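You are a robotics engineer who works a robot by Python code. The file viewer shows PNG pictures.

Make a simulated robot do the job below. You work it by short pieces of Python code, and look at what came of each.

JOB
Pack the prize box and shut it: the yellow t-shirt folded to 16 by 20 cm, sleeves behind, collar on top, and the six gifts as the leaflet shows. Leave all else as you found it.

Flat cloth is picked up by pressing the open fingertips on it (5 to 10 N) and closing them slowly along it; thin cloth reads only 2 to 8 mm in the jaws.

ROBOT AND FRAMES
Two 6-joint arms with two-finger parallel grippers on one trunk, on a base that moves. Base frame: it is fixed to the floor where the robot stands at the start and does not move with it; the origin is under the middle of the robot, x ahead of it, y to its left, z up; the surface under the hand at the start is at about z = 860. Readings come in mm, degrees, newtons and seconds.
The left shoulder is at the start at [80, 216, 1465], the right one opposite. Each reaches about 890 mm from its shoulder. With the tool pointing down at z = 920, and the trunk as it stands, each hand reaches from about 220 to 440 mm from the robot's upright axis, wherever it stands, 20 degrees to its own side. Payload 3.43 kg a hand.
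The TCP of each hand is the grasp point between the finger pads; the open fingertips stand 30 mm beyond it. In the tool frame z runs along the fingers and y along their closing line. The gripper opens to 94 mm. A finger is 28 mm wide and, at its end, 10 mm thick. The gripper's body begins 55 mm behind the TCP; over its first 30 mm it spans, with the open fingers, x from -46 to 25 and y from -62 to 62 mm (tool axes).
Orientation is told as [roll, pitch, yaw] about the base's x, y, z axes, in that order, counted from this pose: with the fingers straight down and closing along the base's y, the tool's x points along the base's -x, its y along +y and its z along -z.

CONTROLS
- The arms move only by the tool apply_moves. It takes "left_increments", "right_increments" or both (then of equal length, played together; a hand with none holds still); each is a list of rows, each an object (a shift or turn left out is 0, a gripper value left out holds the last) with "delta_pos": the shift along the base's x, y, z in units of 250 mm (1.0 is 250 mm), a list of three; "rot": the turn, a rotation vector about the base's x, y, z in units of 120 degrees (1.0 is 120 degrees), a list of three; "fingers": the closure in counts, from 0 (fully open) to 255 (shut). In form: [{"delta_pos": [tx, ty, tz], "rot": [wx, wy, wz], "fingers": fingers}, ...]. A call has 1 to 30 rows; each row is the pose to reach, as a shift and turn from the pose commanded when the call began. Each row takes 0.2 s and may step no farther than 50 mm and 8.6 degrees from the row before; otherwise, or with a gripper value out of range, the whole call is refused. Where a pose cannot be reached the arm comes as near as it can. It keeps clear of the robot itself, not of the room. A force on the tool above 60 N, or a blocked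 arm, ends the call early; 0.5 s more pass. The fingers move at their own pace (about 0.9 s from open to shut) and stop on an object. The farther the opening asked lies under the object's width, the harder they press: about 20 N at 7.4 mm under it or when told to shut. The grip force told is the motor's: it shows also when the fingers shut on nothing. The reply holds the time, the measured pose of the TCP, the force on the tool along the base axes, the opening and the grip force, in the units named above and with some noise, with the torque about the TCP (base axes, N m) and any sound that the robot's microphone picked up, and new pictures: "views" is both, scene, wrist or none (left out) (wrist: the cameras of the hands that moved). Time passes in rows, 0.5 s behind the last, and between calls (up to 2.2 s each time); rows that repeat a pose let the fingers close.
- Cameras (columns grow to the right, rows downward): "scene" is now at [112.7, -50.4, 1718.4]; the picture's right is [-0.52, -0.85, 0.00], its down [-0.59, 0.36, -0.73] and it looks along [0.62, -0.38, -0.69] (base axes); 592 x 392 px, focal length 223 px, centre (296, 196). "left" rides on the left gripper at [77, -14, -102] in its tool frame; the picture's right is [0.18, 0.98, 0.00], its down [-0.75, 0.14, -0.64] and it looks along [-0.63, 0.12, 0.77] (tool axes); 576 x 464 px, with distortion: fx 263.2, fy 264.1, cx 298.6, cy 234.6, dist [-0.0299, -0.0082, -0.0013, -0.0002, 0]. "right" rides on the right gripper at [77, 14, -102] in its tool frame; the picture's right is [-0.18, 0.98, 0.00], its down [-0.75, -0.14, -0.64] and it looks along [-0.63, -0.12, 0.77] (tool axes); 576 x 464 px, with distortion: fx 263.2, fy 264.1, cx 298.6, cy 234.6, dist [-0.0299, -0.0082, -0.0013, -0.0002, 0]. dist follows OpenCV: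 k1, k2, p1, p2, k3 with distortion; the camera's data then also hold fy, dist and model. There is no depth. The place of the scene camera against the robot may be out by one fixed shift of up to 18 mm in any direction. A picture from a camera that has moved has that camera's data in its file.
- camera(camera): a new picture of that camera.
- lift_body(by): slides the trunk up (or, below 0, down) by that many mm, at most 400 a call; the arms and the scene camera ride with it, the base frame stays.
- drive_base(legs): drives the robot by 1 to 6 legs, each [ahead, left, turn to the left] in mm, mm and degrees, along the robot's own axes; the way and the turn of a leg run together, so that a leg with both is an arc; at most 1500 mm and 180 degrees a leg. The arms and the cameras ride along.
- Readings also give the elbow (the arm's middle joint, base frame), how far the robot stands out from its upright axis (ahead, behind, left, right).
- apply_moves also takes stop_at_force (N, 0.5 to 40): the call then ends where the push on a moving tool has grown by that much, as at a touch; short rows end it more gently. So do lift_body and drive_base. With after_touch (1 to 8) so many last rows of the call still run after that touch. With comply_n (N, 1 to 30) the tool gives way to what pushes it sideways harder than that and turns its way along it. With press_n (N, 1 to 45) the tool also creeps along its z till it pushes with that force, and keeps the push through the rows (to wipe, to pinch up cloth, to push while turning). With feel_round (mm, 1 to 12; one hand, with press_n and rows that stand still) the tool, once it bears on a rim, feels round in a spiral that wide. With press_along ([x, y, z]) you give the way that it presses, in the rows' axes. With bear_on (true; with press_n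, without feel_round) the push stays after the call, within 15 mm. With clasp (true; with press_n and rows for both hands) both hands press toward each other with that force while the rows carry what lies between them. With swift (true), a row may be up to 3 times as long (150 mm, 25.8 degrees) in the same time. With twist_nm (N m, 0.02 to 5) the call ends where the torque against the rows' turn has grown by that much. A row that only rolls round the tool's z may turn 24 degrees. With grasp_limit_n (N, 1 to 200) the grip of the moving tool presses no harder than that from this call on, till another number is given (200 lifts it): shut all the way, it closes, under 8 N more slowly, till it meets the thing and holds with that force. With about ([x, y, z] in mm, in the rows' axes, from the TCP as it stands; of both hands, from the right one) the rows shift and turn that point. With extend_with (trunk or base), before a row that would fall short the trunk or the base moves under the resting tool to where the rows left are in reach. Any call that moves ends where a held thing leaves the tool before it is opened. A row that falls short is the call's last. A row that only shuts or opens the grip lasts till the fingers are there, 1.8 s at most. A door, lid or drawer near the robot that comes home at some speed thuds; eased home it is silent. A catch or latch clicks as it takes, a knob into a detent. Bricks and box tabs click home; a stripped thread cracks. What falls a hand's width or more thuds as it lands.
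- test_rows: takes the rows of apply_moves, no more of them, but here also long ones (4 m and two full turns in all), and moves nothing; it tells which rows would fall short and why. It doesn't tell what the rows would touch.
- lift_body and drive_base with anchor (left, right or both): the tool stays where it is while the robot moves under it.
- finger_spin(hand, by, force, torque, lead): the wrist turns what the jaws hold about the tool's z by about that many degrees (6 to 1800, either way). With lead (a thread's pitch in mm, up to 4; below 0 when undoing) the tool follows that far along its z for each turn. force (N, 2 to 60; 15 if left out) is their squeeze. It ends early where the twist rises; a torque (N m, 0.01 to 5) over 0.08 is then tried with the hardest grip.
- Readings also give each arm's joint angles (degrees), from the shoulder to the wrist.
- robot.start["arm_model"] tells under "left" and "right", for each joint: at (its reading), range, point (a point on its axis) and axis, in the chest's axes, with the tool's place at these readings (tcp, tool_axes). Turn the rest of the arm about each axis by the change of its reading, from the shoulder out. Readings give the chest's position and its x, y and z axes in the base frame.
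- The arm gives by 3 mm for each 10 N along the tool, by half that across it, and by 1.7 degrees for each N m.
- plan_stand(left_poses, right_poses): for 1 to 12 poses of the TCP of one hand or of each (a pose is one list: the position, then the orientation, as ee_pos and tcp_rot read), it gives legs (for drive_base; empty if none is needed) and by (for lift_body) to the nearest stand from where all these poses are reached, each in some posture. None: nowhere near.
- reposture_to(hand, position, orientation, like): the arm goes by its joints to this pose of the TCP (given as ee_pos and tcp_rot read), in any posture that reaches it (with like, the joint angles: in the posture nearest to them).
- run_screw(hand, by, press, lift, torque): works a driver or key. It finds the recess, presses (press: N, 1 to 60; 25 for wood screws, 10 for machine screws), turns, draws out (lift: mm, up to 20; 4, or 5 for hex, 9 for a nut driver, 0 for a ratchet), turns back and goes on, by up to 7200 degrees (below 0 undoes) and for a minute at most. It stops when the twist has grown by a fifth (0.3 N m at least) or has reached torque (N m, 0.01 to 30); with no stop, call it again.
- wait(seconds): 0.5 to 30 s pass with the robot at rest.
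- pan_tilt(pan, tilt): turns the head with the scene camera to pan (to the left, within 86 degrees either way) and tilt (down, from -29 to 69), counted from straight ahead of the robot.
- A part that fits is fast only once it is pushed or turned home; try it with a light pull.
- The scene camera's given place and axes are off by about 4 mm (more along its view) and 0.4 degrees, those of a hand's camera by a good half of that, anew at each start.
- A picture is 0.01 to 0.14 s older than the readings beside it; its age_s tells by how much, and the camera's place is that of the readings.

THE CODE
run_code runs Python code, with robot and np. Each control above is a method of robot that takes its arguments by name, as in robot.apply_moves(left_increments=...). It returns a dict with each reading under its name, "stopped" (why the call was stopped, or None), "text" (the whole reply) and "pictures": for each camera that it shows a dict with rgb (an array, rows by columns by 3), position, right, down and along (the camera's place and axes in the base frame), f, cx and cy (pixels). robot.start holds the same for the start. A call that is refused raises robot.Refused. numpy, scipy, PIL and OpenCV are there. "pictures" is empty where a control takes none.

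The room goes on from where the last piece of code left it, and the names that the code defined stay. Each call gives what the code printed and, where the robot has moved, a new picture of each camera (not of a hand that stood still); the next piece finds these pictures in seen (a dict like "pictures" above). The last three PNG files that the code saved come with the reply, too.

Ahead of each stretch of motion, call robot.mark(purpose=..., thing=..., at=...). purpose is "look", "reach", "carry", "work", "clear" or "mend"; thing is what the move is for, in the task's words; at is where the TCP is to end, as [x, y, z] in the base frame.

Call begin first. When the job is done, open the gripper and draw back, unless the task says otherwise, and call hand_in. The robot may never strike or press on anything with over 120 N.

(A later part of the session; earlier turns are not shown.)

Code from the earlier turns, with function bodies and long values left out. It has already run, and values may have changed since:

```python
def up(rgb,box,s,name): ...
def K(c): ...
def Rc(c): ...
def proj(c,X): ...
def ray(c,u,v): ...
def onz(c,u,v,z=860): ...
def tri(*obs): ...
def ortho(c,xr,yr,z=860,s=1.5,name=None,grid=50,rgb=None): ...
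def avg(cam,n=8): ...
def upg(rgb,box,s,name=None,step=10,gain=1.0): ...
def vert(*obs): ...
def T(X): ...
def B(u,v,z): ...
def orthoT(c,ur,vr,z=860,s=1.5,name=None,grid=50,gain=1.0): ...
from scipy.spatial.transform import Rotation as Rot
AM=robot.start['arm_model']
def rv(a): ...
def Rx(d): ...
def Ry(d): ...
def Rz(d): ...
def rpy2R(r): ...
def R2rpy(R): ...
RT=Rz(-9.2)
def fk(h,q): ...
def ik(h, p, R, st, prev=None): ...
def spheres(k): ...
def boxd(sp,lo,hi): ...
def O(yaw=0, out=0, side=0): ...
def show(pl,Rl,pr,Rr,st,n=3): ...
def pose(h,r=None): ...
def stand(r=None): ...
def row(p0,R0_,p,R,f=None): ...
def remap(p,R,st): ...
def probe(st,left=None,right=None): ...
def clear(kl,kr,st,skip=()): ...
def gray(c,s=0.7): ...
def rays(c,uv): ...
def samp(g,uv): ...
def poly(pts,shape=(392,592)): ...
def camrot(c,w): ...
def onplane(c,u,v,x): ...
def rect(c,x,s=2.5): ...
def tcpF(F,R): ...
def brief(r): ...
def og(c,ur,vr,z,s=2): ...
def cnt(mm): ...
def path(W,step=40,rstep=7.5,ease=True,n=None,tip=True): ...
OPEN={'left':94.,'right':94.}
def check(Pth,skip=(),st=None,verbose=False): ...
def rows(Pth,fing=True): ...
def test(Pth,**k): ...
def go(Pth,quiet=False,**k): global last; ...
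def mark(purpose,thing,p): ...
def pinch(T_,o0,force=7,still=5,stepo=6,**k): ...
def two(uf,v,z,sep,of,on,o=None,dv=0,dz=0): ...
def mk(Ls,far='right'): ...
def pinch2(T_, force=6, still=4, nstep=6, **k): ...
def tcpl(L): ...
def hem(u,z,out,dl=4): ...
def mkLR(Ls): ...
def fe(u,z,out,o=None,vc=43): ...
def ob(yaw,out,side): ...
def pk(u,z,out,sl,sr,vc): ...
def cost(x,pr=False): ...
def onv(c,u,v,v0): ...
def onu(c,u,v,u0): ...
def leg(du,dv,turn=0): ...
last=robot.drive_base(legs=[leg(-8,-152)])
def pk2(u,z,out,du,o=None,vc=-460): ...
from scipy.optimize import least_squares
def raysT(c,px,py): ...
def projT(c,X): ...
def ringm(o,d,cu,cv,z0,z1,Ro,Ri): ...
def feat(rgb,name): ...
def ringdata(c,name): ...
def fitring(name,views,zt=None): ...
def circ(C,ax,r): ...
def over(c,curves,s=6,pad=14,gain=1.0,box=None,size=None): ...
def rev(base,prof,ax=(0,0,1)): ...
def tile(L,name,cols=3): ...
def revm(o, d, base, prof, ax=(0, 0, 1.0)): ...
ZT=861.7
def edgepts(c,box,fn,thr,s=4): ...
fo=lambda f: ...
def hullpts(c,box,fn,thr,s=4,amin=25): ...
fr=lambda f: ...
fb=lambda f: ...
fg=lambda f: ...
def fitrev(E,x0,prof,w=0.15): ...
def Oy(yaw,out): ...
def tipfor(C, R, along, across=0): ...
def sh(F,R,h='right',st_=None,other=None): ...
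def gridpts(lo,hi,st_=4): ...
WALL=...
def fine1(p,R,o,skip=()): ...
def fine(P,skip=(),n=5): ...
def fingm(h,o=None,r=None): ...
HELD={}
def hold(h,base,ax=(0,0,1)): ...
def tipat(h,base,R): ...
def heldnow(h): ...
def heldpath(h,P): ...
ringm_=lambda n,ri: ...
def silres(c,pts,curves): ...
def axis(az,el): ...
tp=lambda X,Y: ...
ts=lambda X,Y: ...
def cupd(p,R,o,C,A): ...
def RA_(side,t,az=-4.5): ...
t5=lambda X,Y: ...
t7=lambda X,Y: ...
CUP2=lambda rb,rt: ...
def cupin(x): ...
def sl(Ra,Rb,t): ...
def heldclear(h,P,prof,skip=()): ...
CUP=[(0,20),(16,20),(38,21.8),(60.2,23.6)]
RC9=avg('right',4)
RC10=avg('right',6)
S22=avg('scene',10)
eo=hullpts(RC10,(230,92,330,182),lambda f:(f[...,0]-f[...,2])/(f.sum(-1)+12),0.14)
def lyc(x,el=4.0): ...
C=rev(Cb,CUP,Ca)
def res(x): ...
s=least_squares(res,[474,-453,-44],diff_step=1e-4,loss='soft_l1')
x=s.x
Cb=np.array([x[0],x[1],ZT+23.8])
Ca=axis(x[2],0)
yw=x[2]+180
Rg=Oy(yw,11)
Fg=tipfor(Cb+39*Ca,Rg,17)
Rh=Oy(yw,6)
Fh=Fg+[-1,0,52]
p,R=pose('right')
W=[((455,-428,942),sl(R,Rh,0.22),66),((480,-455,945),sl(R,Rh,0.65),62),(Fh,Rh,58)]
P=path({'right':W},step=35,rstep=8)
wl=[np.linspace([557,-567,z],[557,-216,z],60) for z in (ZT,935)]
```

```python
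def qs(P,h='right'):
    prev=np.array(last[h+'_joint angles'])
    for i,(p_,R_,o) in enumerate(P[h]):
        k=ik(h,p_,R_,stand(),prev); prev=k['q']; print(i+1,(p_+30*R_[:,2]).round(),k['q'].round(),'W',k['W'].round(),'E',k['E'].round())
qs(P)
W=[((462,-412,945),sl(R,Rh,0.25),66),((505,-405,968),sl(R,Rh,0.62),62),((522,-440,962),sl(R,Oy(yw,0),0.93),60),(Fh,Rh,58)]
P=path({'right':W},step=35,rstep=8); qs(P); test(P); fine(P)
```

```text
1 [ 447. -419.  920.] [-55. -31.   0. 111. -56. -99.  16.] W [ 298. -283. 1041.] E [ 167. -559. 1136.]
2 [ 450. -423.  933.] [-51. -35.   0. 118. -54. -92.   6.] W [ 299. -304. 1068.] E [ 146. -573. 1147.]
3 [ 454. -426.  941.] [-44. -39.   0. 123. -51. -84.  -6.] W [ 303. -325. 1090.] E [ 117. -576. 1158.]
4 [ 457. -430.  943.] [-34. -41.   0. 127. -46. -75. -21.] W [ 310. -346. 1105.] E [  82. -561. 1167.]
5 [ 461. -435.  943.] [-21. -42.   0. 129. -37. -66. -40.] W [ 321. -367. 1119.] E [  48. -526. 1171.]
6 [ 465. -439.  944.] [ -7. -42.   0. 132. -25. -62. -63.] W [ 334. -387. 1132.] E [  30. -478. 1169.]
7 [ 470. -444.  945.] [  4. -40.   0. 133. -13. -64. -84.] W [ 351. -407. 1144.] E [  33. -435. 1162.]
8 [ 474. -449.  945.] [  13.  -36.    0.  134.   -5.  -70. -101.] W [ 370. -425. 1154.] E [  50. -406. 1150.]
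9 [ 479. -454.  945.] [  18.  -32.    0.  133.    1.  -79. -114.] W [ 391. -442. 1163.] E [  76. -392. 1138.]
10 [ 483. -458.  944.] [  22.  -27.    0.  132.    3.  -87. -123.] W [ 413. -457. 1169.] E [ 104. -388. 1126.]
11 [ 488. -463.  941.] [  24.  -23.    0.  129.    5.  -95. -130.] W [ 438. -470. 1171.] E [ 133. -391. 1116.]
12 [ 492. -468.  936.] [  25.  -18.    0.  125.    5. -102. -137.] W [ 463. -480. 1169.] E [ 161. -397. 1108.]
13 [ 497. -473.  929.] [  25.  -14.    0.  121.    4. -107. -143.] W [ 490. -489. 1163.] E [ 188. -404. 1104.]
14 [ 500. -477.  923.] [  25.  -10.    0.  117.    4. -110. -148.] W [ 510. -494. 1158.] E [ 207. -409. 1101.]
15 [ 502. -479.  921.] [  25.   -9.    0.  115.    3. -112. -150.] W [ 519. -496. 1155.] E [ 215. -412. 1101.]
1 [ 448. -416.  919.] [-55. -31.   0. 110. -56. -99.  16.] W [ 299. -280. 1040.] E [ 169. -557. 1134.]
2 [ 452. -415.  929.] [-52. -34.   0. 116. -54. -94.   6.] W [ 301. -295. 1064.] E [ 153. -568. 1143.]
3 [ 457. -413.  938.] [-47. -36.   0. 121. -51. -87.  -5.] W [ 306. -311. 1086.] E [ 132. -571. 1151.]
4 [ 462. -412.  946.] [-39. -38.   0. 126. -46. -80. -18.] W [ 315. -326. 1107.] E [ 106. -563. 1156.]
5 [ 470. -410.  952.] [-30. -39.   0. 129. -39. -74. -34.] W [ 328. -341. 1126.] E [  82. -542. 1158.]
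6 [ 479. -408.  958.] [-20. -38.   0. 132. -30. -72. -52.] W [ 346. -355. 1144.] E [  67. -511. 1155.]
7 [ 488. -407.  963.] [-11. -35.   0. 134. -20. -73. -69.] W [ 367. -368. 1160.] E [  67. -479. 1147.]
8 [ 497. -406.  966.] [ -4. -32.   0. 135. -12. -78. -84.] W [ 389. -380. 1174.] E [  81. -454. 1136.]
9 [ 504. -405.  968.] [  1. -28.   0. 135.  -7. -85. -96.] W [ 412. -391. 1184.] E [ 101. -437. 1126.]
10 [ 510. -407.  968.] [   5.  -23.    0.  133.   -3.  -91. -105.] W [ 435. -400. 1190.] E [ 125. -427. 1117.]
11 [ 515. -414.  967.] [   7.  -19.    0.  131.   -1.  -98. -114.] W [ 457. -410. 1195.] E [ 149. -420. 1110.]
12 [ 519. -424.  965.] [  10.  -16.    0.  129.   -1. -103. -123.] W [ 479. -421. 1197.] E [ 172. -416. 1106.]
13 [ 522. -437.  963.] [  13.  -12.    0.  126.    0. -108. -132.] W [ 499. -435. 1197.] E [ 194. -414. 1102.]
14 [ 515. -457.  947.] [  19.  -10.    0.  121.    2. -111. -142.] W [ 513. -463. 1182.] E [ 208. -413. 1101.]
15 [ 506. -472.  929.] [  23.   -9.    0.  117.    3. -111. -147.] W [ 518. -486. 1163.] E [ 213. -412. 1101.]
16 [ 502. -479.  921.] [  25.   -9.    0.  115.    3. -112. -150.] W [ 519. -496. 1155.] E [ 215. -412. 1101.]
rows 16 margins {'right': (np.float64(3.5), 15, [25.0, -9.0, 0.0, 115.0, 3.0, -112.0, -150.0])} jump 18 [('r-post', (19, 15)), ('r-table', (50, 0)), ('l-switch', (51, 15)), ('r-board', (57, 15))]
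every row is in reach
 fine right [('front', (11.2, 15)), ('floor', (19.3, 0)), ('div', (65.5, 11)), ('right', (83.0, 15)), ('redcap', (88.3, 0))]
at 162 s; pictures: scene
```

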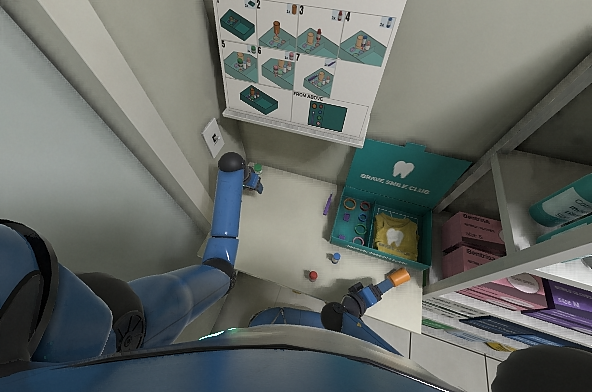

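```python
mark('mend','cup',Fg-30*Rg[:,2])
go(P)
RC11=avg('right',6)
wl=[np.linspace([557,-567,z],[557,-216,z],120) for z in (ZT,935)]
tile([over(RC11,rev(Cb,CUP,Ca)+fingm('right')+wl,4,box=(170,30,430,270),gain=1.4)],'o.png')
```

```text
t=165.5 stopped=None stand=[ 120.5 -217.4    9.4 1464.4]
 left: tcp [641.7 129.8 988.3] tip [650.4 129.8 959.6] rpyT [  0.2 -16.9  -0.3] F [0.8, 0.9, 0.1] open 59.6 grip 0.0 q [6.4, 13.9, 0.0, 94.2, 4.5, -91.8, -15.6]
 right: tcp [ 504.  -481.2  950.8] tip [ 501.8 -479.   921. ] rpyT [  0.   -5.9 135.1] F [1.6, 1.9, 1.7] open 58.0 grip 0.1 q [25.4, -9.1, 0.0, 115.5, 3.1, -111.5, -149.8]
 right joints allow a turn about the tool's z of: [320.0, -20.0]
at 165 s; pictures: scene, right, o.png
```

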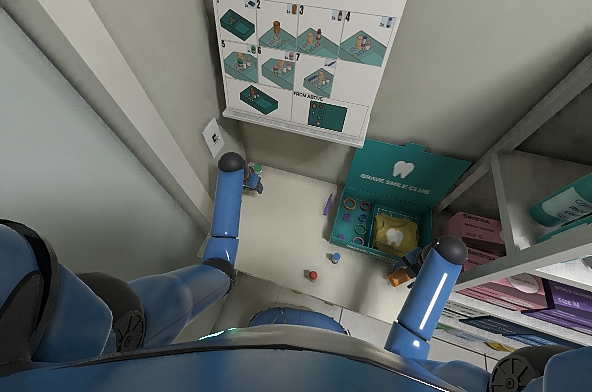

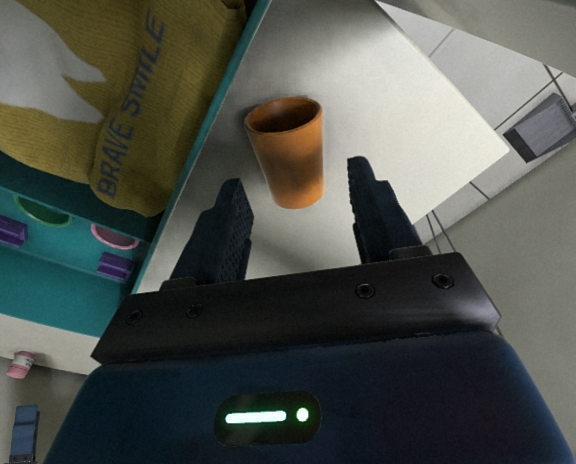

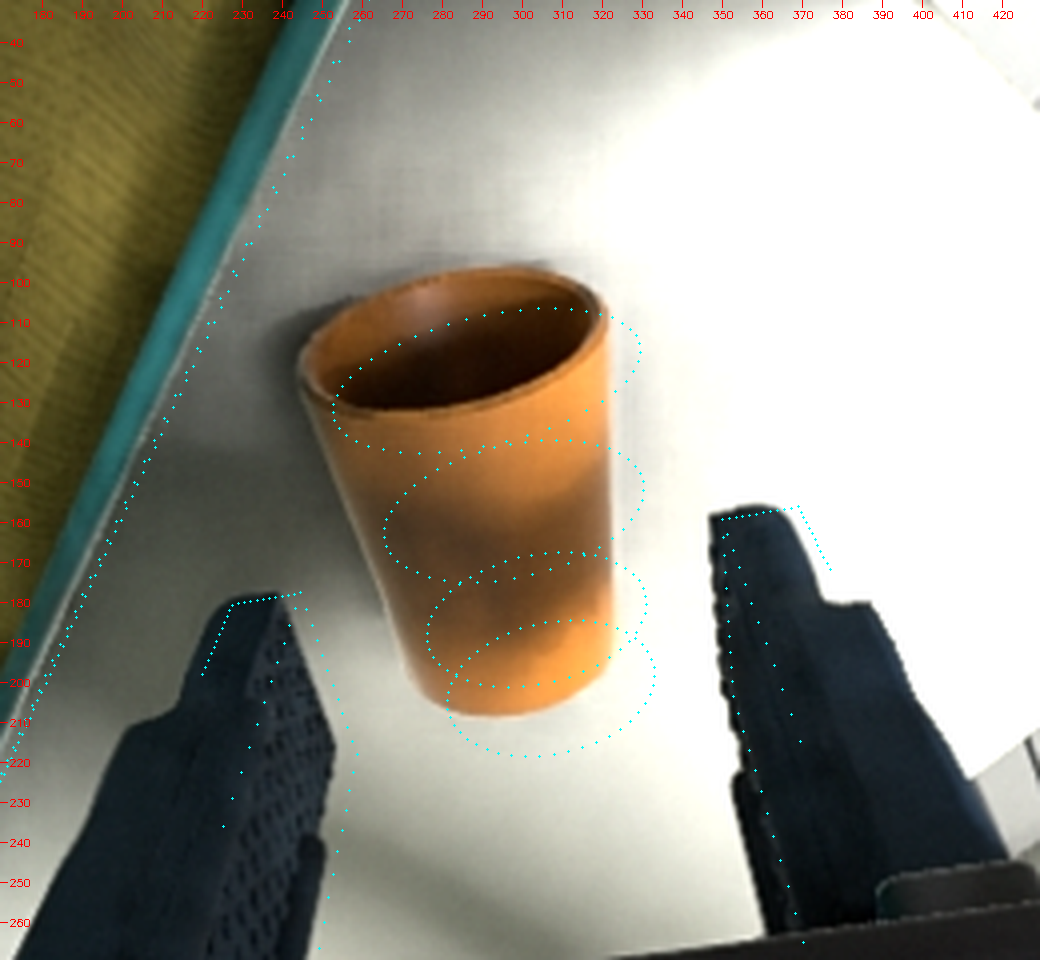

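```python
r_=robot.camera(camera='right'); print([k for k in r_.keys()])
cpos=lambda c,p,R:(R.T@(T(np.array(c['position']))-p)).round(1)
print('cam in tool',cpos(RC11,*pose('right')), RC11.get('age_s'))
eo2=hullpts(RC11,(236,88,335,215),lambda f:(f[...,0]-f[...,2])/(f.sum(-1)+12),0.12)
def res(x): return np.r_[silres(RC11,eo2,rev((x[0],x[1],ZT+x[4]),CUP,axis(x[2],x[3]))),silres(RC10,eo,rev((x[0],x[1],ZT+x[4]),CUP,axis(x[2],x[3])))*0.3]
s=least_squares(res,[480,-455,-44,1,23],diff_step=1e-4,loss='soft_l1'); x=s.x; print(x.round(1),np.std(s.fun).round(2))
Cb=np.array([x[0],x[1],ZT+x[4]]); Ca=axis(x[2],x[3]); print(Cb,Cb+60*Ca)
tile([over(RC11,rev(Cb,CUP,Ca),5,size=70,gain=1.2),over(RC10,rev(Cb,CUP,Ca),5,size=70,gain=1.2)],'o.png')
for q in ((257,30-0.0),(215.5,120),(170,207)): print(T(onz(RC11,*q,935)))
```

```text
['stopped', 'text', 'taken', 'pictures']
cam in tool [  76.4   13.1 -101.8] 0.036
[ 485.6 -453.6  -46.8    7.3   16.6] 0.65
[ 485.5668781  -453.59457735  878.25485094] [ 526.31098184 -496.97915771  885.85065229]
[ 557.8 -533.2  935. ]
[ 557.5 -497.1  935. ]
[ 560.1 -440.   935. ]
at 165 s; pictures: o.png
```

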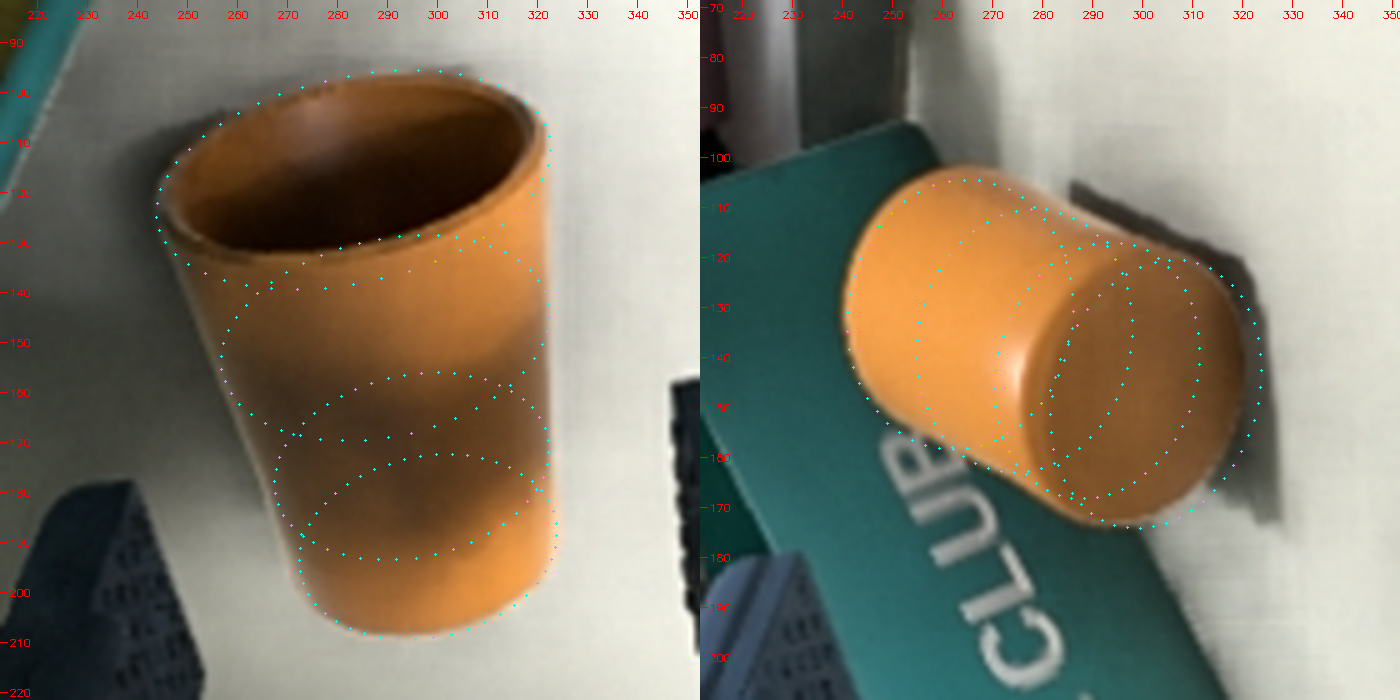

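```python
def avg(cam,n=8):
    L=[robot.camera(camera=cam)['pictures'][cam] for i in range(n)]
    c=dict(L[-1]); c['rgb']=np.mean([l['rgb'].astype(float) for l in L],0).round().astype(np.uint8)
    for k in ('position','right','down','along'): c[k]=np.mean([l[k] for l in L],0)
    c['sd']=np.std([l['position'] for l in L],0); return c
RC12=avg('right',10); print(RC12['sd'],cpos(RC12,*pose('right')),RC12['position']-np.array(RC11['position']))
p,R=pose('right'); print((R.T@RT.T@np.array([RC12['right'],RC12['down'],RC12['along']]).T).T.round(3))
eo2=hullpts(RC12,(236,88,335,215),lambda f:(f[...,0]-f[...,2])/(f.sum(-1)+12),0.12)
rimp=[(213+X/5-0.5,82+Y/5-0.5) for X,Y in [(185,245),(230,262),(290,264),(360,256),(430,237),(490,205),(530,165)]]
def cupP(x): return [(0,x[5]-1),(1,x[5]),(16,x[5]),(60,x[6])]
def res(x):
    C=rev((x[0],x[1],ZT+x[4]),cupP(x),axis(x[2],x[3]))
    return np.r_[silres(RC12,eo2,C),silres(RC12,rimp,C[-1:]),silres(RC10,eo,C)*0.3,(x[4]+60*np.sin(np.radians(x[3]))-x[6])*2]
s=least_squares(res,[480,-455,-44,1,23,20,23.4],diff_step=1e-4,loss='soft_l1'); x=s.x; print(x.round(1),np.std(s.fun).round(2))
Cb=np.array([x[0],x[1],ZT+x[4]]); Ca=axis(x[2],x[3]); print(Cb,Cb+60*Ca)
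tile([over(RC12,rev(Cb,cupP(x),Ca),5,size=70,gain=1.2),over(RC10,rev(Cb,cupP(x),Ca),5,size=70,gain=1.2)],'o.png')
```

```text
[5.68434189e-14 1.13686838e-13 2.27373675e-13] [  76.4   13.1 -101.8] [-5.68434189e-14 -1.13686838e-13  2.27373675e-13]
[[-0.183  0.983  0.   ]
 [-0.755 -0.141 -0.641]
 [-0.63  -0.118  0.768]]
[ 485.8 -454.3  -46.5    4.2   19.    20.    23.1] 0.58
[ 485.82643592 -454.34566181  880.73535736] [ 527.0399957  -497.73137395  885.10828227]
at 165 s; pictures: o.png
```

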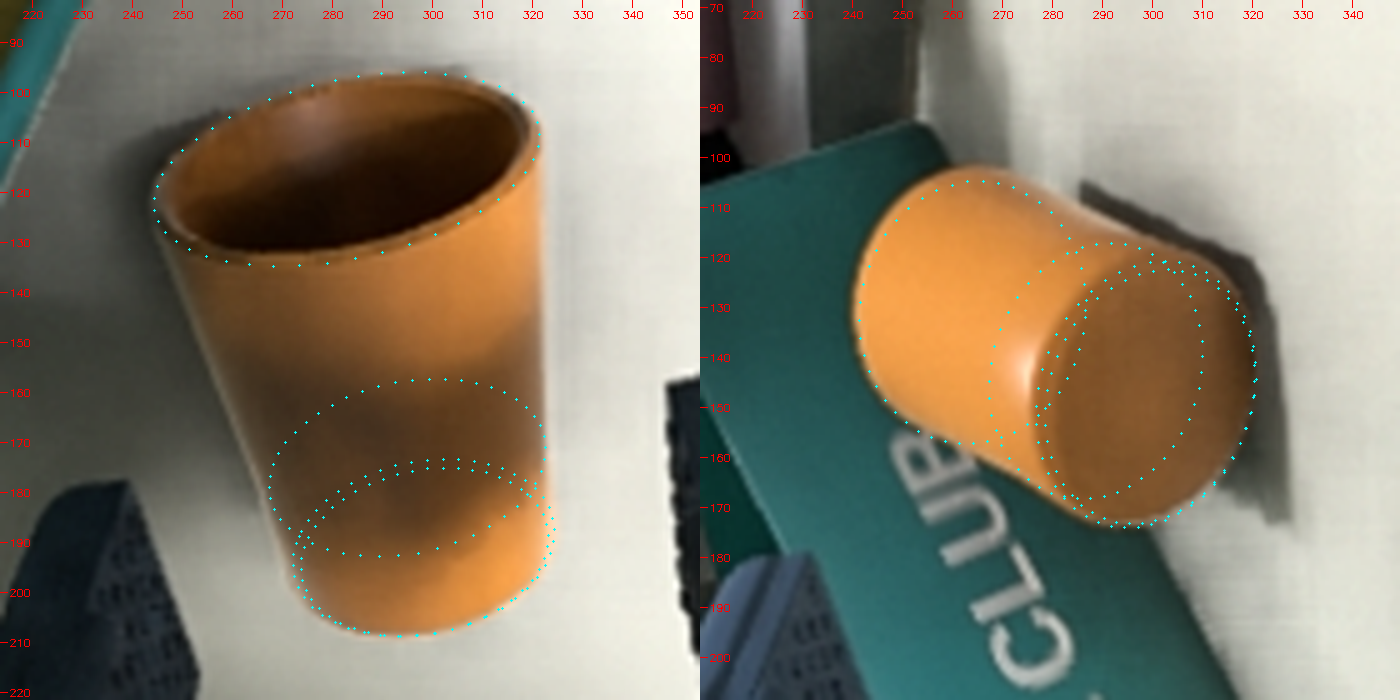

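```python
Cb=np.array([485.5,-454.5,881.6]); Ca=axis(-46.5,3.4); yw=133.5
CUP=[(0,20),(16,20),(38,21.6),(60,23.3)]
WALL['front']=((558,-567,860),(561.5,-216,935))
for ln in (0,4,-4):
  for cc in (33,36):
    Rg=rv(Ca*np.radians(ln))@Oy(yw,10); Fg=tipfor(Cb+cc*Ca,Rg,15); print(ln,cc,Rg[:,2].round(2),cupd(Fg-30*Rg[:,2],Rg,53,Cb+30*Ca,Ca),end=''); fine({'right':tcpl([(Fg,Rg,53)])},n=2); sh(Fg,Rg)
```

```text
0 33 [-0.12  0.13 -0.98] (np.float64(3.9), np.float64(3.9)) fine right [('front', (-0.4, 0)), ('floor', (4.4, 0))]
[ 506. -477.  869.] l [  7.  14.  94.   5. -92. -16.] mg 23 D 518| r [  26.   -7.  104.    5. -105. -149.] mg 10 D 480| [('r-post', 24), ('r-pinkb', 37), ('l-switch', 50)]
0 36 [-0.12  0.13 -0.98] (np.float64(3.7), np.float64(3.7)) fine right [('front', (-1.6, 0)), ('floor', (4.5, 0))]
[ 508. -479.  869.] l [  7.  14.  94.   5. -92. -16.] mg 23 D 518| r [  26.   -6.  103.    5. -105. -149.] mg 10 D 482| [('r-post', 26), ('r-pinkb', 34), ('l-switch', 50)]
4 33 [-0.07  0.17 -0.98] (np.float64(3.9), np.float64(3.9)) fine right [('floor', (1.9, 0)), ('front', (2.5, 0))]
[ 507. -476.  869.] l [  7.  14.  94.   5. -92. -16.] mg 23 D 518| r [  28.   -8.  105.    8. -103. -152.] mg 12 D 476| [('r-post', 18), ('r-pinkb', 32), ('l-switch', 50)]
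4 36 [-0.07  0.17 -0.98] (np.float64(3.7), np.float64(3.7)) fine right [('front', (0.5, 0)), ('floor', (2.0, 0))]
[ 509. -478.  869.] l [  7.  14.  94.   5. -92. -16.] mg 23 D 518| r [  29.   -8.  104.    8. -104. -152.] mg 11 D 477| [('r-post', 16), ('r-pinkb', 30), ('l-switch', 50)]
-4 33 [-0.17  0.08 -0.98] (np.float64(3.9), np.float64(3.9)) fine right [('front', (-1.4, 0)), ('floor', (1.9, 0))]
[ 506. -477.  869.] l [  7.  14.  94.   5. -92. -16.] mg 23 D 518| r [  24.   -6.  102.    2. -107. -147.] mg 8 D 486| [('r-post', 31), ('r-pinkb', 42), ('l-switch', 50)]
-4 36 [-0.17  0.08 -0.98] (np.float64(3.7), np.float64(3.7)) fine right [('front', (-1.6, 0)), ('floor', (2.0, 0))]
[ 508. -479.  869.] l [  7.  14.  94.   5. -92. -16.] mg 23 D 518| r [  24.   -5.  102.    2. -107. -147.] mg 8 D 487| [('r-post', 32), ('r-pinkb', 39), ('l-switch', 50)]
at 165 s; pictures: none, as the robot has not moved
```

```python
Rg=rv(Ca*np.radians(4))@Oy(yw,10); aw=Rg[:,1]*np.sign(-Rg[0,1]); Fg=tipfor(Cb+34*Ca,Rg,14)+1.3*aw
P=path({'right':[(Fg-30*Rg[:,2],Rg,54),(Fg,Rg,54)]},step=16,rstep=3)
fine(P,n=3); print([cupd(*r_,Cb+30*Ca,Ca) for r_ in P['right']]); check(P)
go(P,stop_at_force=8)
if not last['stopped']:
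    go({'right':tcpl([(Fg,Rg,0)])},grasp_limit_n=8)
    RC13=avg('right',4)
    go(path({'right':[(Fg+[-1,1,6],Rg,0),(Fg+[-8,8,16],Rg,0)]},step=9))
    RC14=avg('right',4)
    tile([upg(c_['rgb'],(225,120,375,270),5,gain=1.4) for c_ in (RC13,RC14)],'o.png',2)
```

```text
fine right [('front', (1.5, 3)), ('floor', (2.8, 5)), ('right', (30.0, 5))]
[(np.float64(22.4), np.float64(17.8)), (np.float64(15.2), np.float64(12.5)), (np.float64(7.7), np.float64(5.1)), (np.float64(5.7), np.float64(2.8)), (np.float64(5.6), np.float64(3.0)), (np.float64(5.6), np.float64(3.0))]
rows 6 margins {'right': (np.float64(3.7), 0, [26.0, -8.0, 0.0, 114.0, 5.0, -111.0, -150.0])} jump 3 [('r-post', (11, 2)), ('r-pinkb', (26, 3)), ('l-switch', (50, 0)), ('r-board', (51, 1))]
t=168.2 stopped=None stand=[ 120.4 -217.5    9.4 1464.4]
 left: tcp [641.6 129.7 988.4] tip [650.3 129.7 959.7] rpyT [  0.2 -16.9  -0.3] F [0.7, 1.0, 0.1] open 59.6 grip 0.1 q [6.4, 13.9, 0.0, 94.2, 4.5, -91.8, -15.6]
 right: tcp [ 509.5 -482.5  898.9] tip [ 507.3 -477.5  869.4] rpyT [ -3.7  -9.9 134.7] F [0.8, 2.0, 0.3] open 55.2 grip 0.1 q [28.8, -7.9, 0.0, 104.6, 7.9, -103.9, -152.0]
 right joints allow a turn about the tool's z of: [320.0, -20.0]
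t=169.1 stopped=None stand=[ 120.5 -217.4    9.4 1464.4]
 left: tcp [641.7 129.7 988.4] tip [650.4 129.7 959.7] rpyT [  0.2 -16.9  -0.3] F [0.9, 0.9, 0.0] open 59.6 grip 0.1 q [6.4, 13.9, 0.0, 94.2, 4.5, -91.8, -15.6]
 right: tcp [ 508.8 -482.9  899.4] tip [ 506.9 -477.7  869.9] rpyT [ -4.1  -9.7 134.2] F [1.6, 2.1, 1.5] open 45.6 grip 7.5 q [29.1, -8.3, 0.0, 105.0, 8.2, -103.5, -151.9]
 right joints allow a turn about the tool's z of: [320.0, -20.0]
t=170.2 stopped=None stand=[ 120.5 -217.4    9.4 1464.4]
 left: tcp [641.7 129.8 988.4] tip [650.4 129.8 959.7] rpyT [  0.2 -16.9  -0.3] F [0.6, 1.0, 0.1] open 59.6 grip 0.0 q [6.4, 13.9, 0.0, 94.2, 4.5, -91.8, -15.6]
 right: tcp [ 500.7 -474.7  915.5] tip [ 498.7 -469.4  886.1] rpyT [ -4.3 -10.2 134.3] F [1.5, -0.1, -0.5] open 45.6 grip 7.7 q [28.4, -9.7, 0.0, 109.2, 8.8, -106.4, -150.6]
 right joints allow a turn about the tool's z of: [320.0, -20.0]
at 170 s; pictures: scene, right, o.png
```

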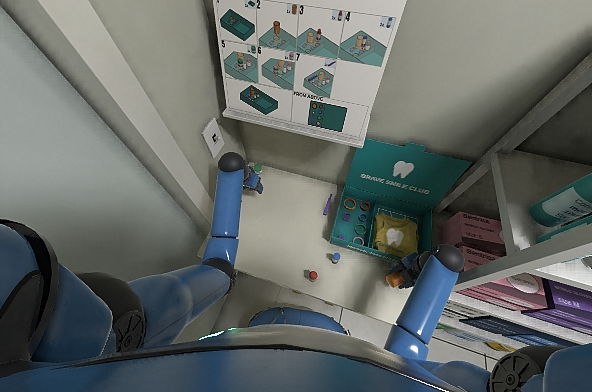

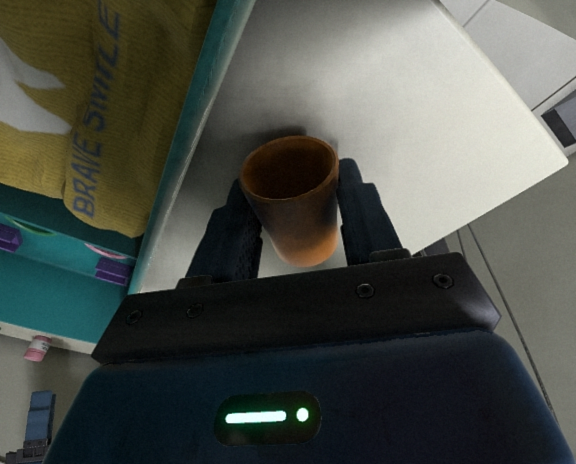

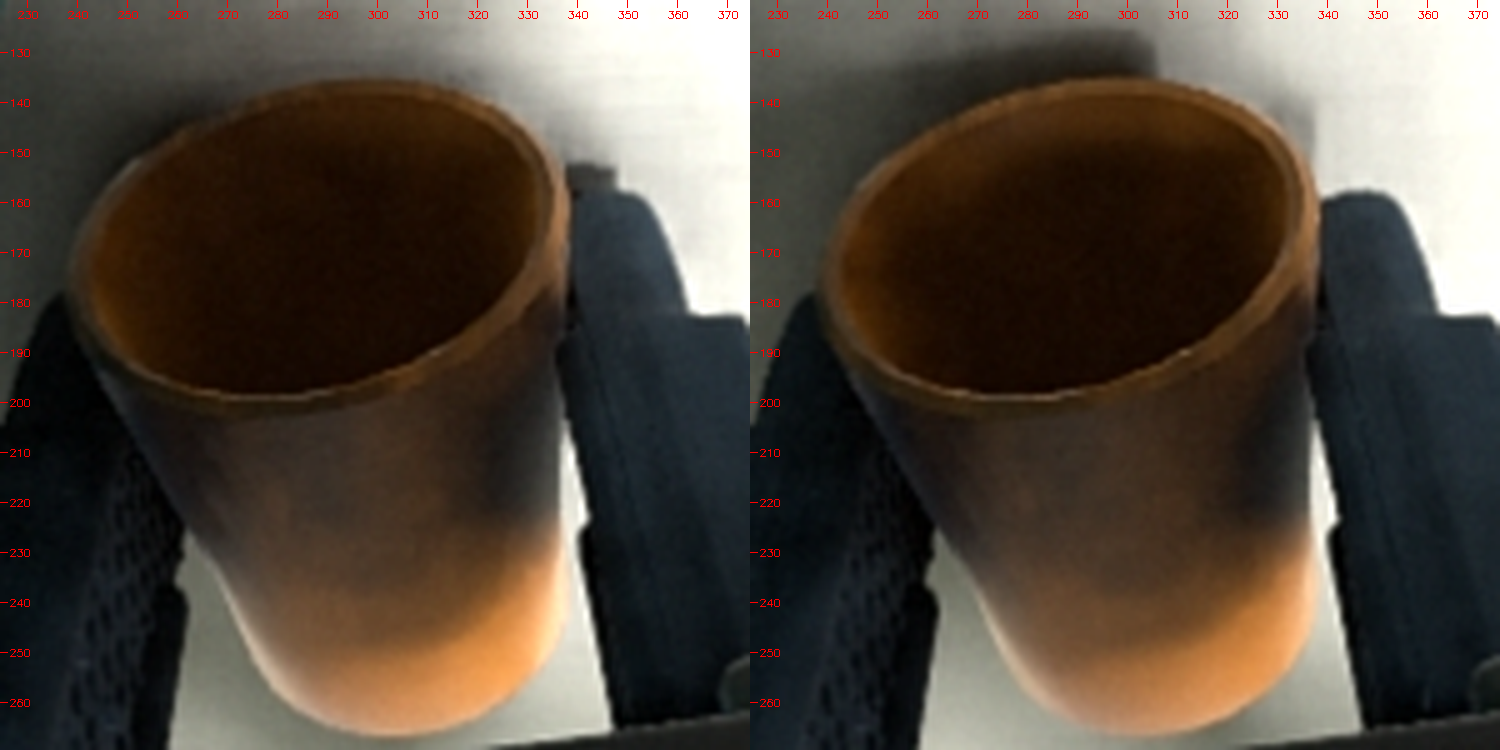

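```python
t14=lambda X,Y:(225+(X-750)/5-0.5,120+Y/5-0.5)
rim14=[t14(*q) for q in [(820,280),(835,215),(880,160),(960,112),(1050,85),(1130,77),(1220,90),(1285,130),(1316,190),(1305,245),(1260,305),(1180,362),(1090,400),(1000,413),(920,400),(860,365),(828,320)]]
sil14=[t14(*q) for q in [(860,400),(900,470),(950,560),(990,640),(1030,695),(1090,728),(1150,735),(1220,720),(1280,680),(1313,615),(1316,560),(1311,450),(1314,350)]]
def res(x):
    A=axis(x[3],x[4]); C=rev(x[:3],[(0,x[5]-1),(1,x[5]),(16,x[5]),(60,x[6])],A)
    return np.r_[silres(RC14,rim14,C[-1:]),silres(RC14,sil14,C),(x[6]-23.7)*3,(x[5]-20.2)*2]
s=least_squares(res,[477,-446,898,-46,3.4,20.2,23.7],diff_step=1e-4); x=s.x; print(x.round(1),np.std(s.fun).round(2))
A=axis(x[3],x[4]); hold('right',x[:3],A); print(HELD['right'])
CUP=[(0,20.2),(16,20.2),(38,21.9),(60,23.7)]
tile([over(RC14,rev(x[:3],CUP,A),5,size=80,gain=1.4)],'o.png')
p,R=pose('right')
def upright(R,a_tool,short=0):
    a=R@a_tool; k=np.cross(a,[0,0,1.]); ang=np.arccos(a[2])-np.radians(short); return rv(k/np.linalg.norm(k)*ang)@R
for dy in (-10,0,10):
  for short in (0,5):
    Ru=Rz(dy)@upright(Rx(0)@Oy(yw,10),HELD['right'][1],short); Fu=tipat('right',(490,-430,ZT+20*np.sin(np.radians(short))),Ru); print(dy,short,Ru[:,2].round(2),Ru[:,1].round(2),end=' '); sh(Fu,Ru); fine({'right':tcpl([(Fu,Ru,56)])},n=3)
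```

```text
[ 478.  -444.5  895.9  -47.2    2.3   20.5   23.6] 0.52
(array([-33.50822535,  -2.89087967,  26.25935594]), array([ 0.97598036,  0.01034838, -0.21761259]))
-10 0 [ 0.53 -0.82 -0.22] [-0.84 -0.54  0.01] [ 494. -441.  894.] l [  7.  14.  94.   5. -92. -16.] mg 23 D 517| r [ -42.  -15.   82.  -71. -102.  -63.] mg 13 D 563| [('r-table', 12), ('l-switch', 50), ('l-wallL', 59)]
 fine right [('floor', (4.6, 0)), ('blue', (29.7, 0)), ('front', (30.5, 0))]
-10 5 [ 0.52 -0.8  -0.3 ] [-0.84 -0.54  0.01] [ 495. -443.  894.] l [  7.  14.  94.   5. -92. -16.] mg 23 D 517| r [-40. -17.  87. -68. -99. -67.] mg 16 D 543| [('r-table', 23), ('l-switch', 50), ('l-wallL', 59)]
 fine right [('floor', (13.5, 0)), ('front', (28.4, 0)), ('blue', (29.9, 0))]
0 0 [ 0.66 -0.72 -0.22] [-0.73 -0.68  0.01] [ 496. -440.  894.] l [  7.  14.  94.   5. -92. -16.] mg 23 D 517| r [-45. -21.  86. -74. -95. -64.] mg 20 D 550| [('r-table', 12), ('l-switch', 50), ('l-wallL', 59)]
 fine right [('floor', (4.6, 0)), ('front', (32.4, 0)), ('red', (48.1, 0))]
0 5 [ 0.65 -0.7  -0.3 ] [-0.73 -0.68  0.01] [ 497. -442.  894.] l [  7.  14.  94.   5. -92. -16.] mg 23 D 517| r [-42. -22.  91. -70. -91. -68.] mg 24 D 530| [('r-table', 23), ('l-switch', 50), ('l-wallL', 59)]
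 fine right [('floor', (13.5, 0)), ('front', (29.8, 0)), ('red', (50.0, 0))]
10 0 [ 0.78 -0.59 -0.22] [-0.6  -0.8   0.01] [ 497. -439.  894.] l [  7.  14.  94.   5. -92. -16.] mg 23 D 517| r [-46. -26.  89. -77. -87. -64.] mg 28 D 539| [('r-table', 12), ('l-switch', 50), ('l-wallL', 59)]
 fine right [('floor', (4.6, 0)), ('front', (35.4, 0)), ('div', (54.1, 0))]
10 5 [ 0.76 -0.58 -0.3 ] [-0.6  -0.8   0.01] [ 499. -440.  894.] l [  7.  14.  94.   5. -92. -16.] mg 23 D 517| r [-43. -28.  94. -74. -83. -68.] mg 32 D 519| [('r-table', 23), ('l-switch', 50), ('l-wallL', 59)]
 fine right [('floor', (13.5, 0)), ('front', (32.3, 0)), ('div', (53.0, 0))]
at 170 s; pictures: o.png
```

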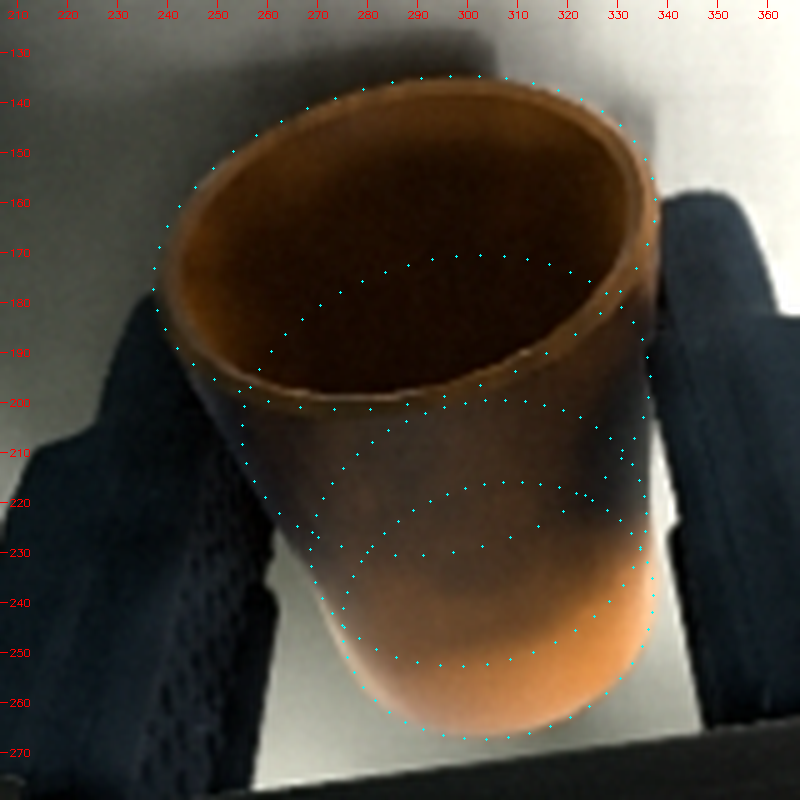

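```python
def mount(h):
    s_=1 if h=='right' else -1; az=np.arctan2(14,77); ca,sa=np.cos(az),np.sin(az)*s_; c4,s4=np.cos(np.radians(40)),np.sin(np.radians(40))
    return np.array([77,14*s_,-102.]),np.array([[-sa,ca,0],[-c4*ca,-c4*sa,-s4],[-s4*ca,-s4*sa,c4]])
def posec(c,h):
    m,M=mount(h); R=RT.T@Rc(c).T@M; return RT.T@np.array(c['position'],float)-R@m,R
pc,Rc_=posec(RC14,'right'); print(pc-pose('right')[0],np.degrees(Rot.from_matrix(Rc_@pose('right')[1].T).as_rotvec()).round(2))
HELD['right']=(Rc_.T@(x[:3]-pc),Rc_.T@A); print(HELD['right'])
hb=HELD['right'][0].copy(); hb[1]=0; ha=HELD['right'][1].copy(); HELD['right']=(hb,ha)
Ru=Rz(3)@upright(Oy(yw,10),ha,3); Fu=tipat('right',(495,-425,ZT+1),Ru); p,R=pose('right')
W=[((502,-455,905),sl(R,Ru,0.2),0),((510,-432,922),sl(R,Ru,0.55),0),((505,-433,912),sl(R,Ru,0.85),0),(Fu+[0,0,6],Ru,0)]
P=path({'right':W},step=25,rstep=6); qs(P); test(P); fine({'right':[(p_,R_,45.6) for p_,R_,o in P['right']]}); heldclear('right',P,CUP)
```

```text
[ 0.58834658  1.09609557 -0.50413532] [-0.14 -0.08 -0.33]
(array([-33.31998184,  -1.55725198,  25.50206427]), array([ 0.97669689,  0.00488831, -0.2144715 ]))
1 [ 499. -466.  891.] [  26.  -11.    0.  112.    7. -104. -149.] W [ 506. -498. 1123.] E [ 200. -407. 1102.]
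2 [ 500. -461.  898.] [  22.  -15.    0.  116.    4. -100. -146.] W [ 491. -476. 1132.] E [ 181. -405. 1104.]
3 [ 502. -457.  903.] [  18.  -17.    0.  119.    0.  -96. -143.] W [ 477. -453. 1137.] E [ 162. -406. 1108.]
4 [ 503. -452.  908.] [  13.  -20.    0.  122.   -4.  -91. -138.] W [ 462. -431. 1139.] E [ 144. -412. 1112.]
5 [ 505. -446.  913.] [   7.  -22.    0.  123.  -10.  -87. -133.] W [ 449. -408. 1138.] E [ 130. -422. 1116.]
6 [ 507. -440.  917.] [   1.  -24.    0.  124.  -16.  -84. -126.] W [ 436. -386. 1134.] E [ 120. -435. 1119.]
7 [ 509. -435.  920.] [  -6.  -26.    0.  123.  -23.  -81. -119.] W [ 423. -365. 1127.] E [ 115. -450. 1122.]
8 [ 510. -432.  922.] [ -12.  -27.    0.  122.  -30.  -80. -112.] W [ 411. -347. 1117.] E [ 114. -465. 1124.]
9 [ 510. -432.  922.] [ -18.  -28.    0.  120.  -37.  -79. -105.] W [ 398. -333. 1103.] E [ 114. -479. 1126.]
10 [ 509. -432.  920.] [-23. -28.   0. 117. -44. -79. -98.] W [ 385. -320. 1086.] E [ 119. -492. 1127.]
11 [ 507. -432.  918.] [-29. -28.   0. 114. -51. -80. -91.] W [ 373. -309. 1066.] E [ 126. -502. 1127.]
12 [ 506. -433.  915.] [-34. -28.   0. 109. -57. -82. -84.] W [ 362. -298. 1044.] E [ 136. -509. 1126.]
13 [ 505. -433.  912.] [-38. -26.   0. 104. -63. -85. -78.] W [ 353. -290. 1020.] E [ 147. -511. 1123.]
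14 [ 505. -433.  907.] [-41. -25.   0.  98. -68. -87. -73.] W [ 347. -283.  994.] E [ 159. -508. 1120.]
15 [ 505. -434.  902.] [-43. -23.   0.  93. -72. -89. -69.] W [ 343. -279.  972.] E [ 167. -503. 1117.]
16 [ 505. -434.  900.] [-43. -22.   0.  90. -73. -90. -67.] W [ 341. -277.  962.] E [ 171. -500. 1115.]
rows 16 margins {'right': (np.float64(10.8), 0, [26.0, -11.0, 0.0, 112.0, 7.0, -104.0, -149.0])} jump 7 [('r-post', (12, 0)), ('r-table', (24, 15)), ('r-pinkb', (47, 0)), ('l-switch', (50, 0))]
every row is in reach
 fine right [('floor', (15.5, 15)), ('front', (17.2, 7)), ('div', (46.5, 9)), ('red', (47.8, 15)), ('blue', (49.4, 12))]
 held [('floor', (5.6, 15)), ('front', (20.1, 6)), ('div', (63.8, 8)), ('right', (81.4, 0)), ('blue', (125.6, 7))]
at 170 s; pictures: scene
```

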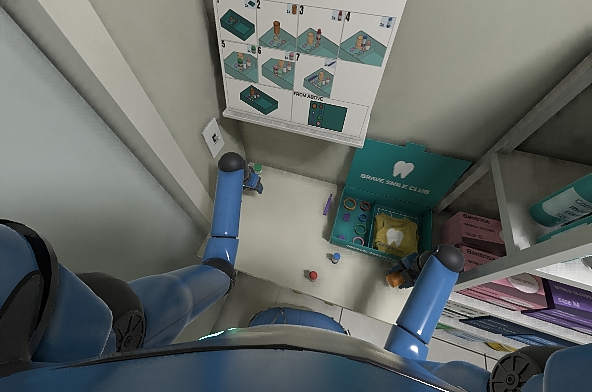

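```python
mark('mend','cup',Fu-30*Ru[:,2])
go(P)
RC15=avg('right',4); S23=avg('scene',8)
pc,Rc_=posec(RC15,'right'); B_,A_=pc+Rc_@HELD['right'][0],Rc_@HELD['right'][1]; print(B_,A_)
tile([upg(c_['rgb'],(225,120,375,270),4,gain=1.3) for c_ in (RC14,RC15)]+[over(S23,rev(B_,CUP,A_),15,size=20)],'o.png',3)
```

```text
t=173.9 stopped=None stand=[ 120.4 -217.5    9.4 1464.4]
 left: tcp [641.6 129.7 988.4] tip [650.3 129.7 959.7] rpyT [  0.2 -16.9  -0.3] F [0.6, 0.1, -0.2] open 59.6 grip 0.1 q [6.4, 13.9, 0.0, 94.2, 4.5, -91.8, -15.6]
 right: tcp [ 483.5 -413.6  907.9] tip [ 504.4 -433.7  900. ] rpyT [  1.6  74.7 137.8] F [4.8, 1.1, 0.0] open 45.6 grip 7.6 q [-43.3, -22.6, 0.0, 90.5, -73.3, -90.5, -67.4]
 right joints allow a turn about the tool's z of: [240.0, -100.0]
[ 495.76992304 -423.654692    868.8948284 ] [ 0.03298071 -0.034782    0.99884588]
at 174 s; pictures: scene, right, o.png
```

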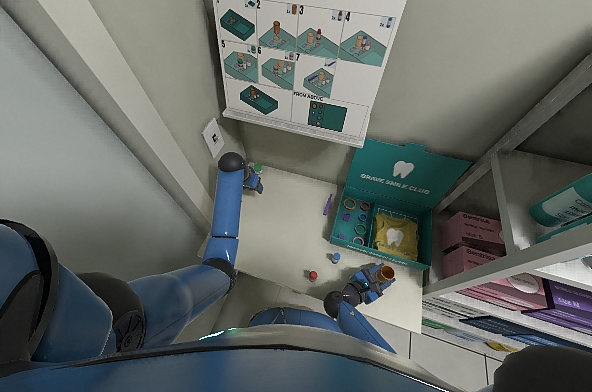

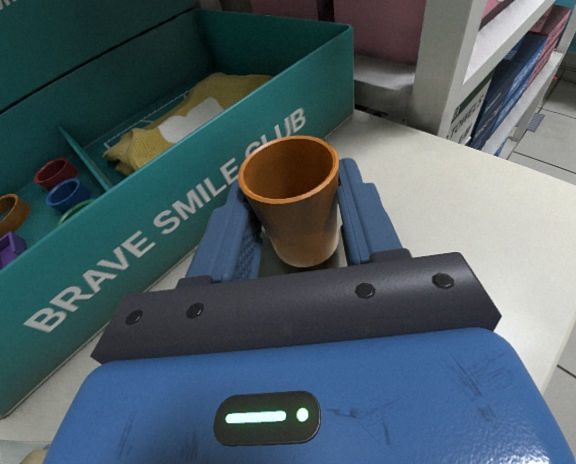

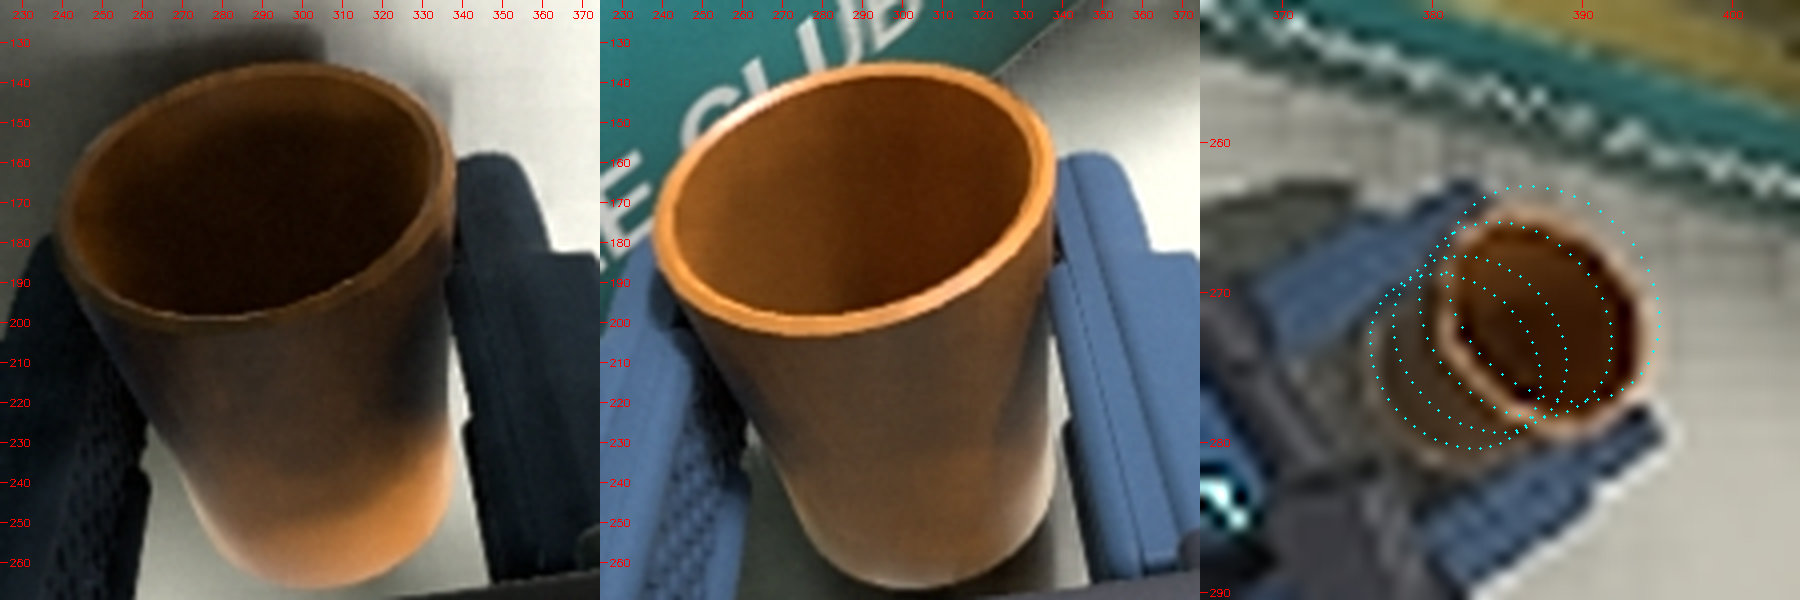

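```python
def nudge(h,ds,o=None,quiet=False,**k):
    # shifts (table frame, mm) from the commanded pose; o: opening or list of openings
    global last
    os_=o if isinstance(o,(list,tuple)) else [o]*len(ds); L=[]
    for d,o_ in zip(ds,os_):
        r_={'delta_pos':[float(q) for q in RT@np.asarray(d,float)/250]}
        if o_ is not None: r_['fingers']=cnt(o_); OPEN[h]=o_
        L.append(r_)
    last=robot.apply_moves(**{h+'_increments':L},**k)
    if not quiet: brief(last)
    return last
def fingc(c,h,o):
    p,R=posec(c,h); C=[]
    for s_ in (1,-1):
        t=np.linspace(0,1,12)[:,None]
        for A,Bq in (((14,0,30),(14,10,30)),((14,0,30),(14,0,-20)),((14,10,30),(14,10,12)),((14,0,30),(-14,0,30)),((-14,0,30),(-14,0,-20))):
            X=np.array(A)+t*(np.array(Bq)-A); X[:,1]=s_*(X[:,1]+o/2); C.append(X@R.T+p)
    return C
tile([over(RC12,fingc(RC12,'right',58),5,box=(190,140,420,270),gain=2.0),over(RC9,fingc(RC9,'right',67.2),5,box=(190,140,420,270),gain=1.2)],'o.png',1)
```

```text
at 174 s; pictures: o.png
```

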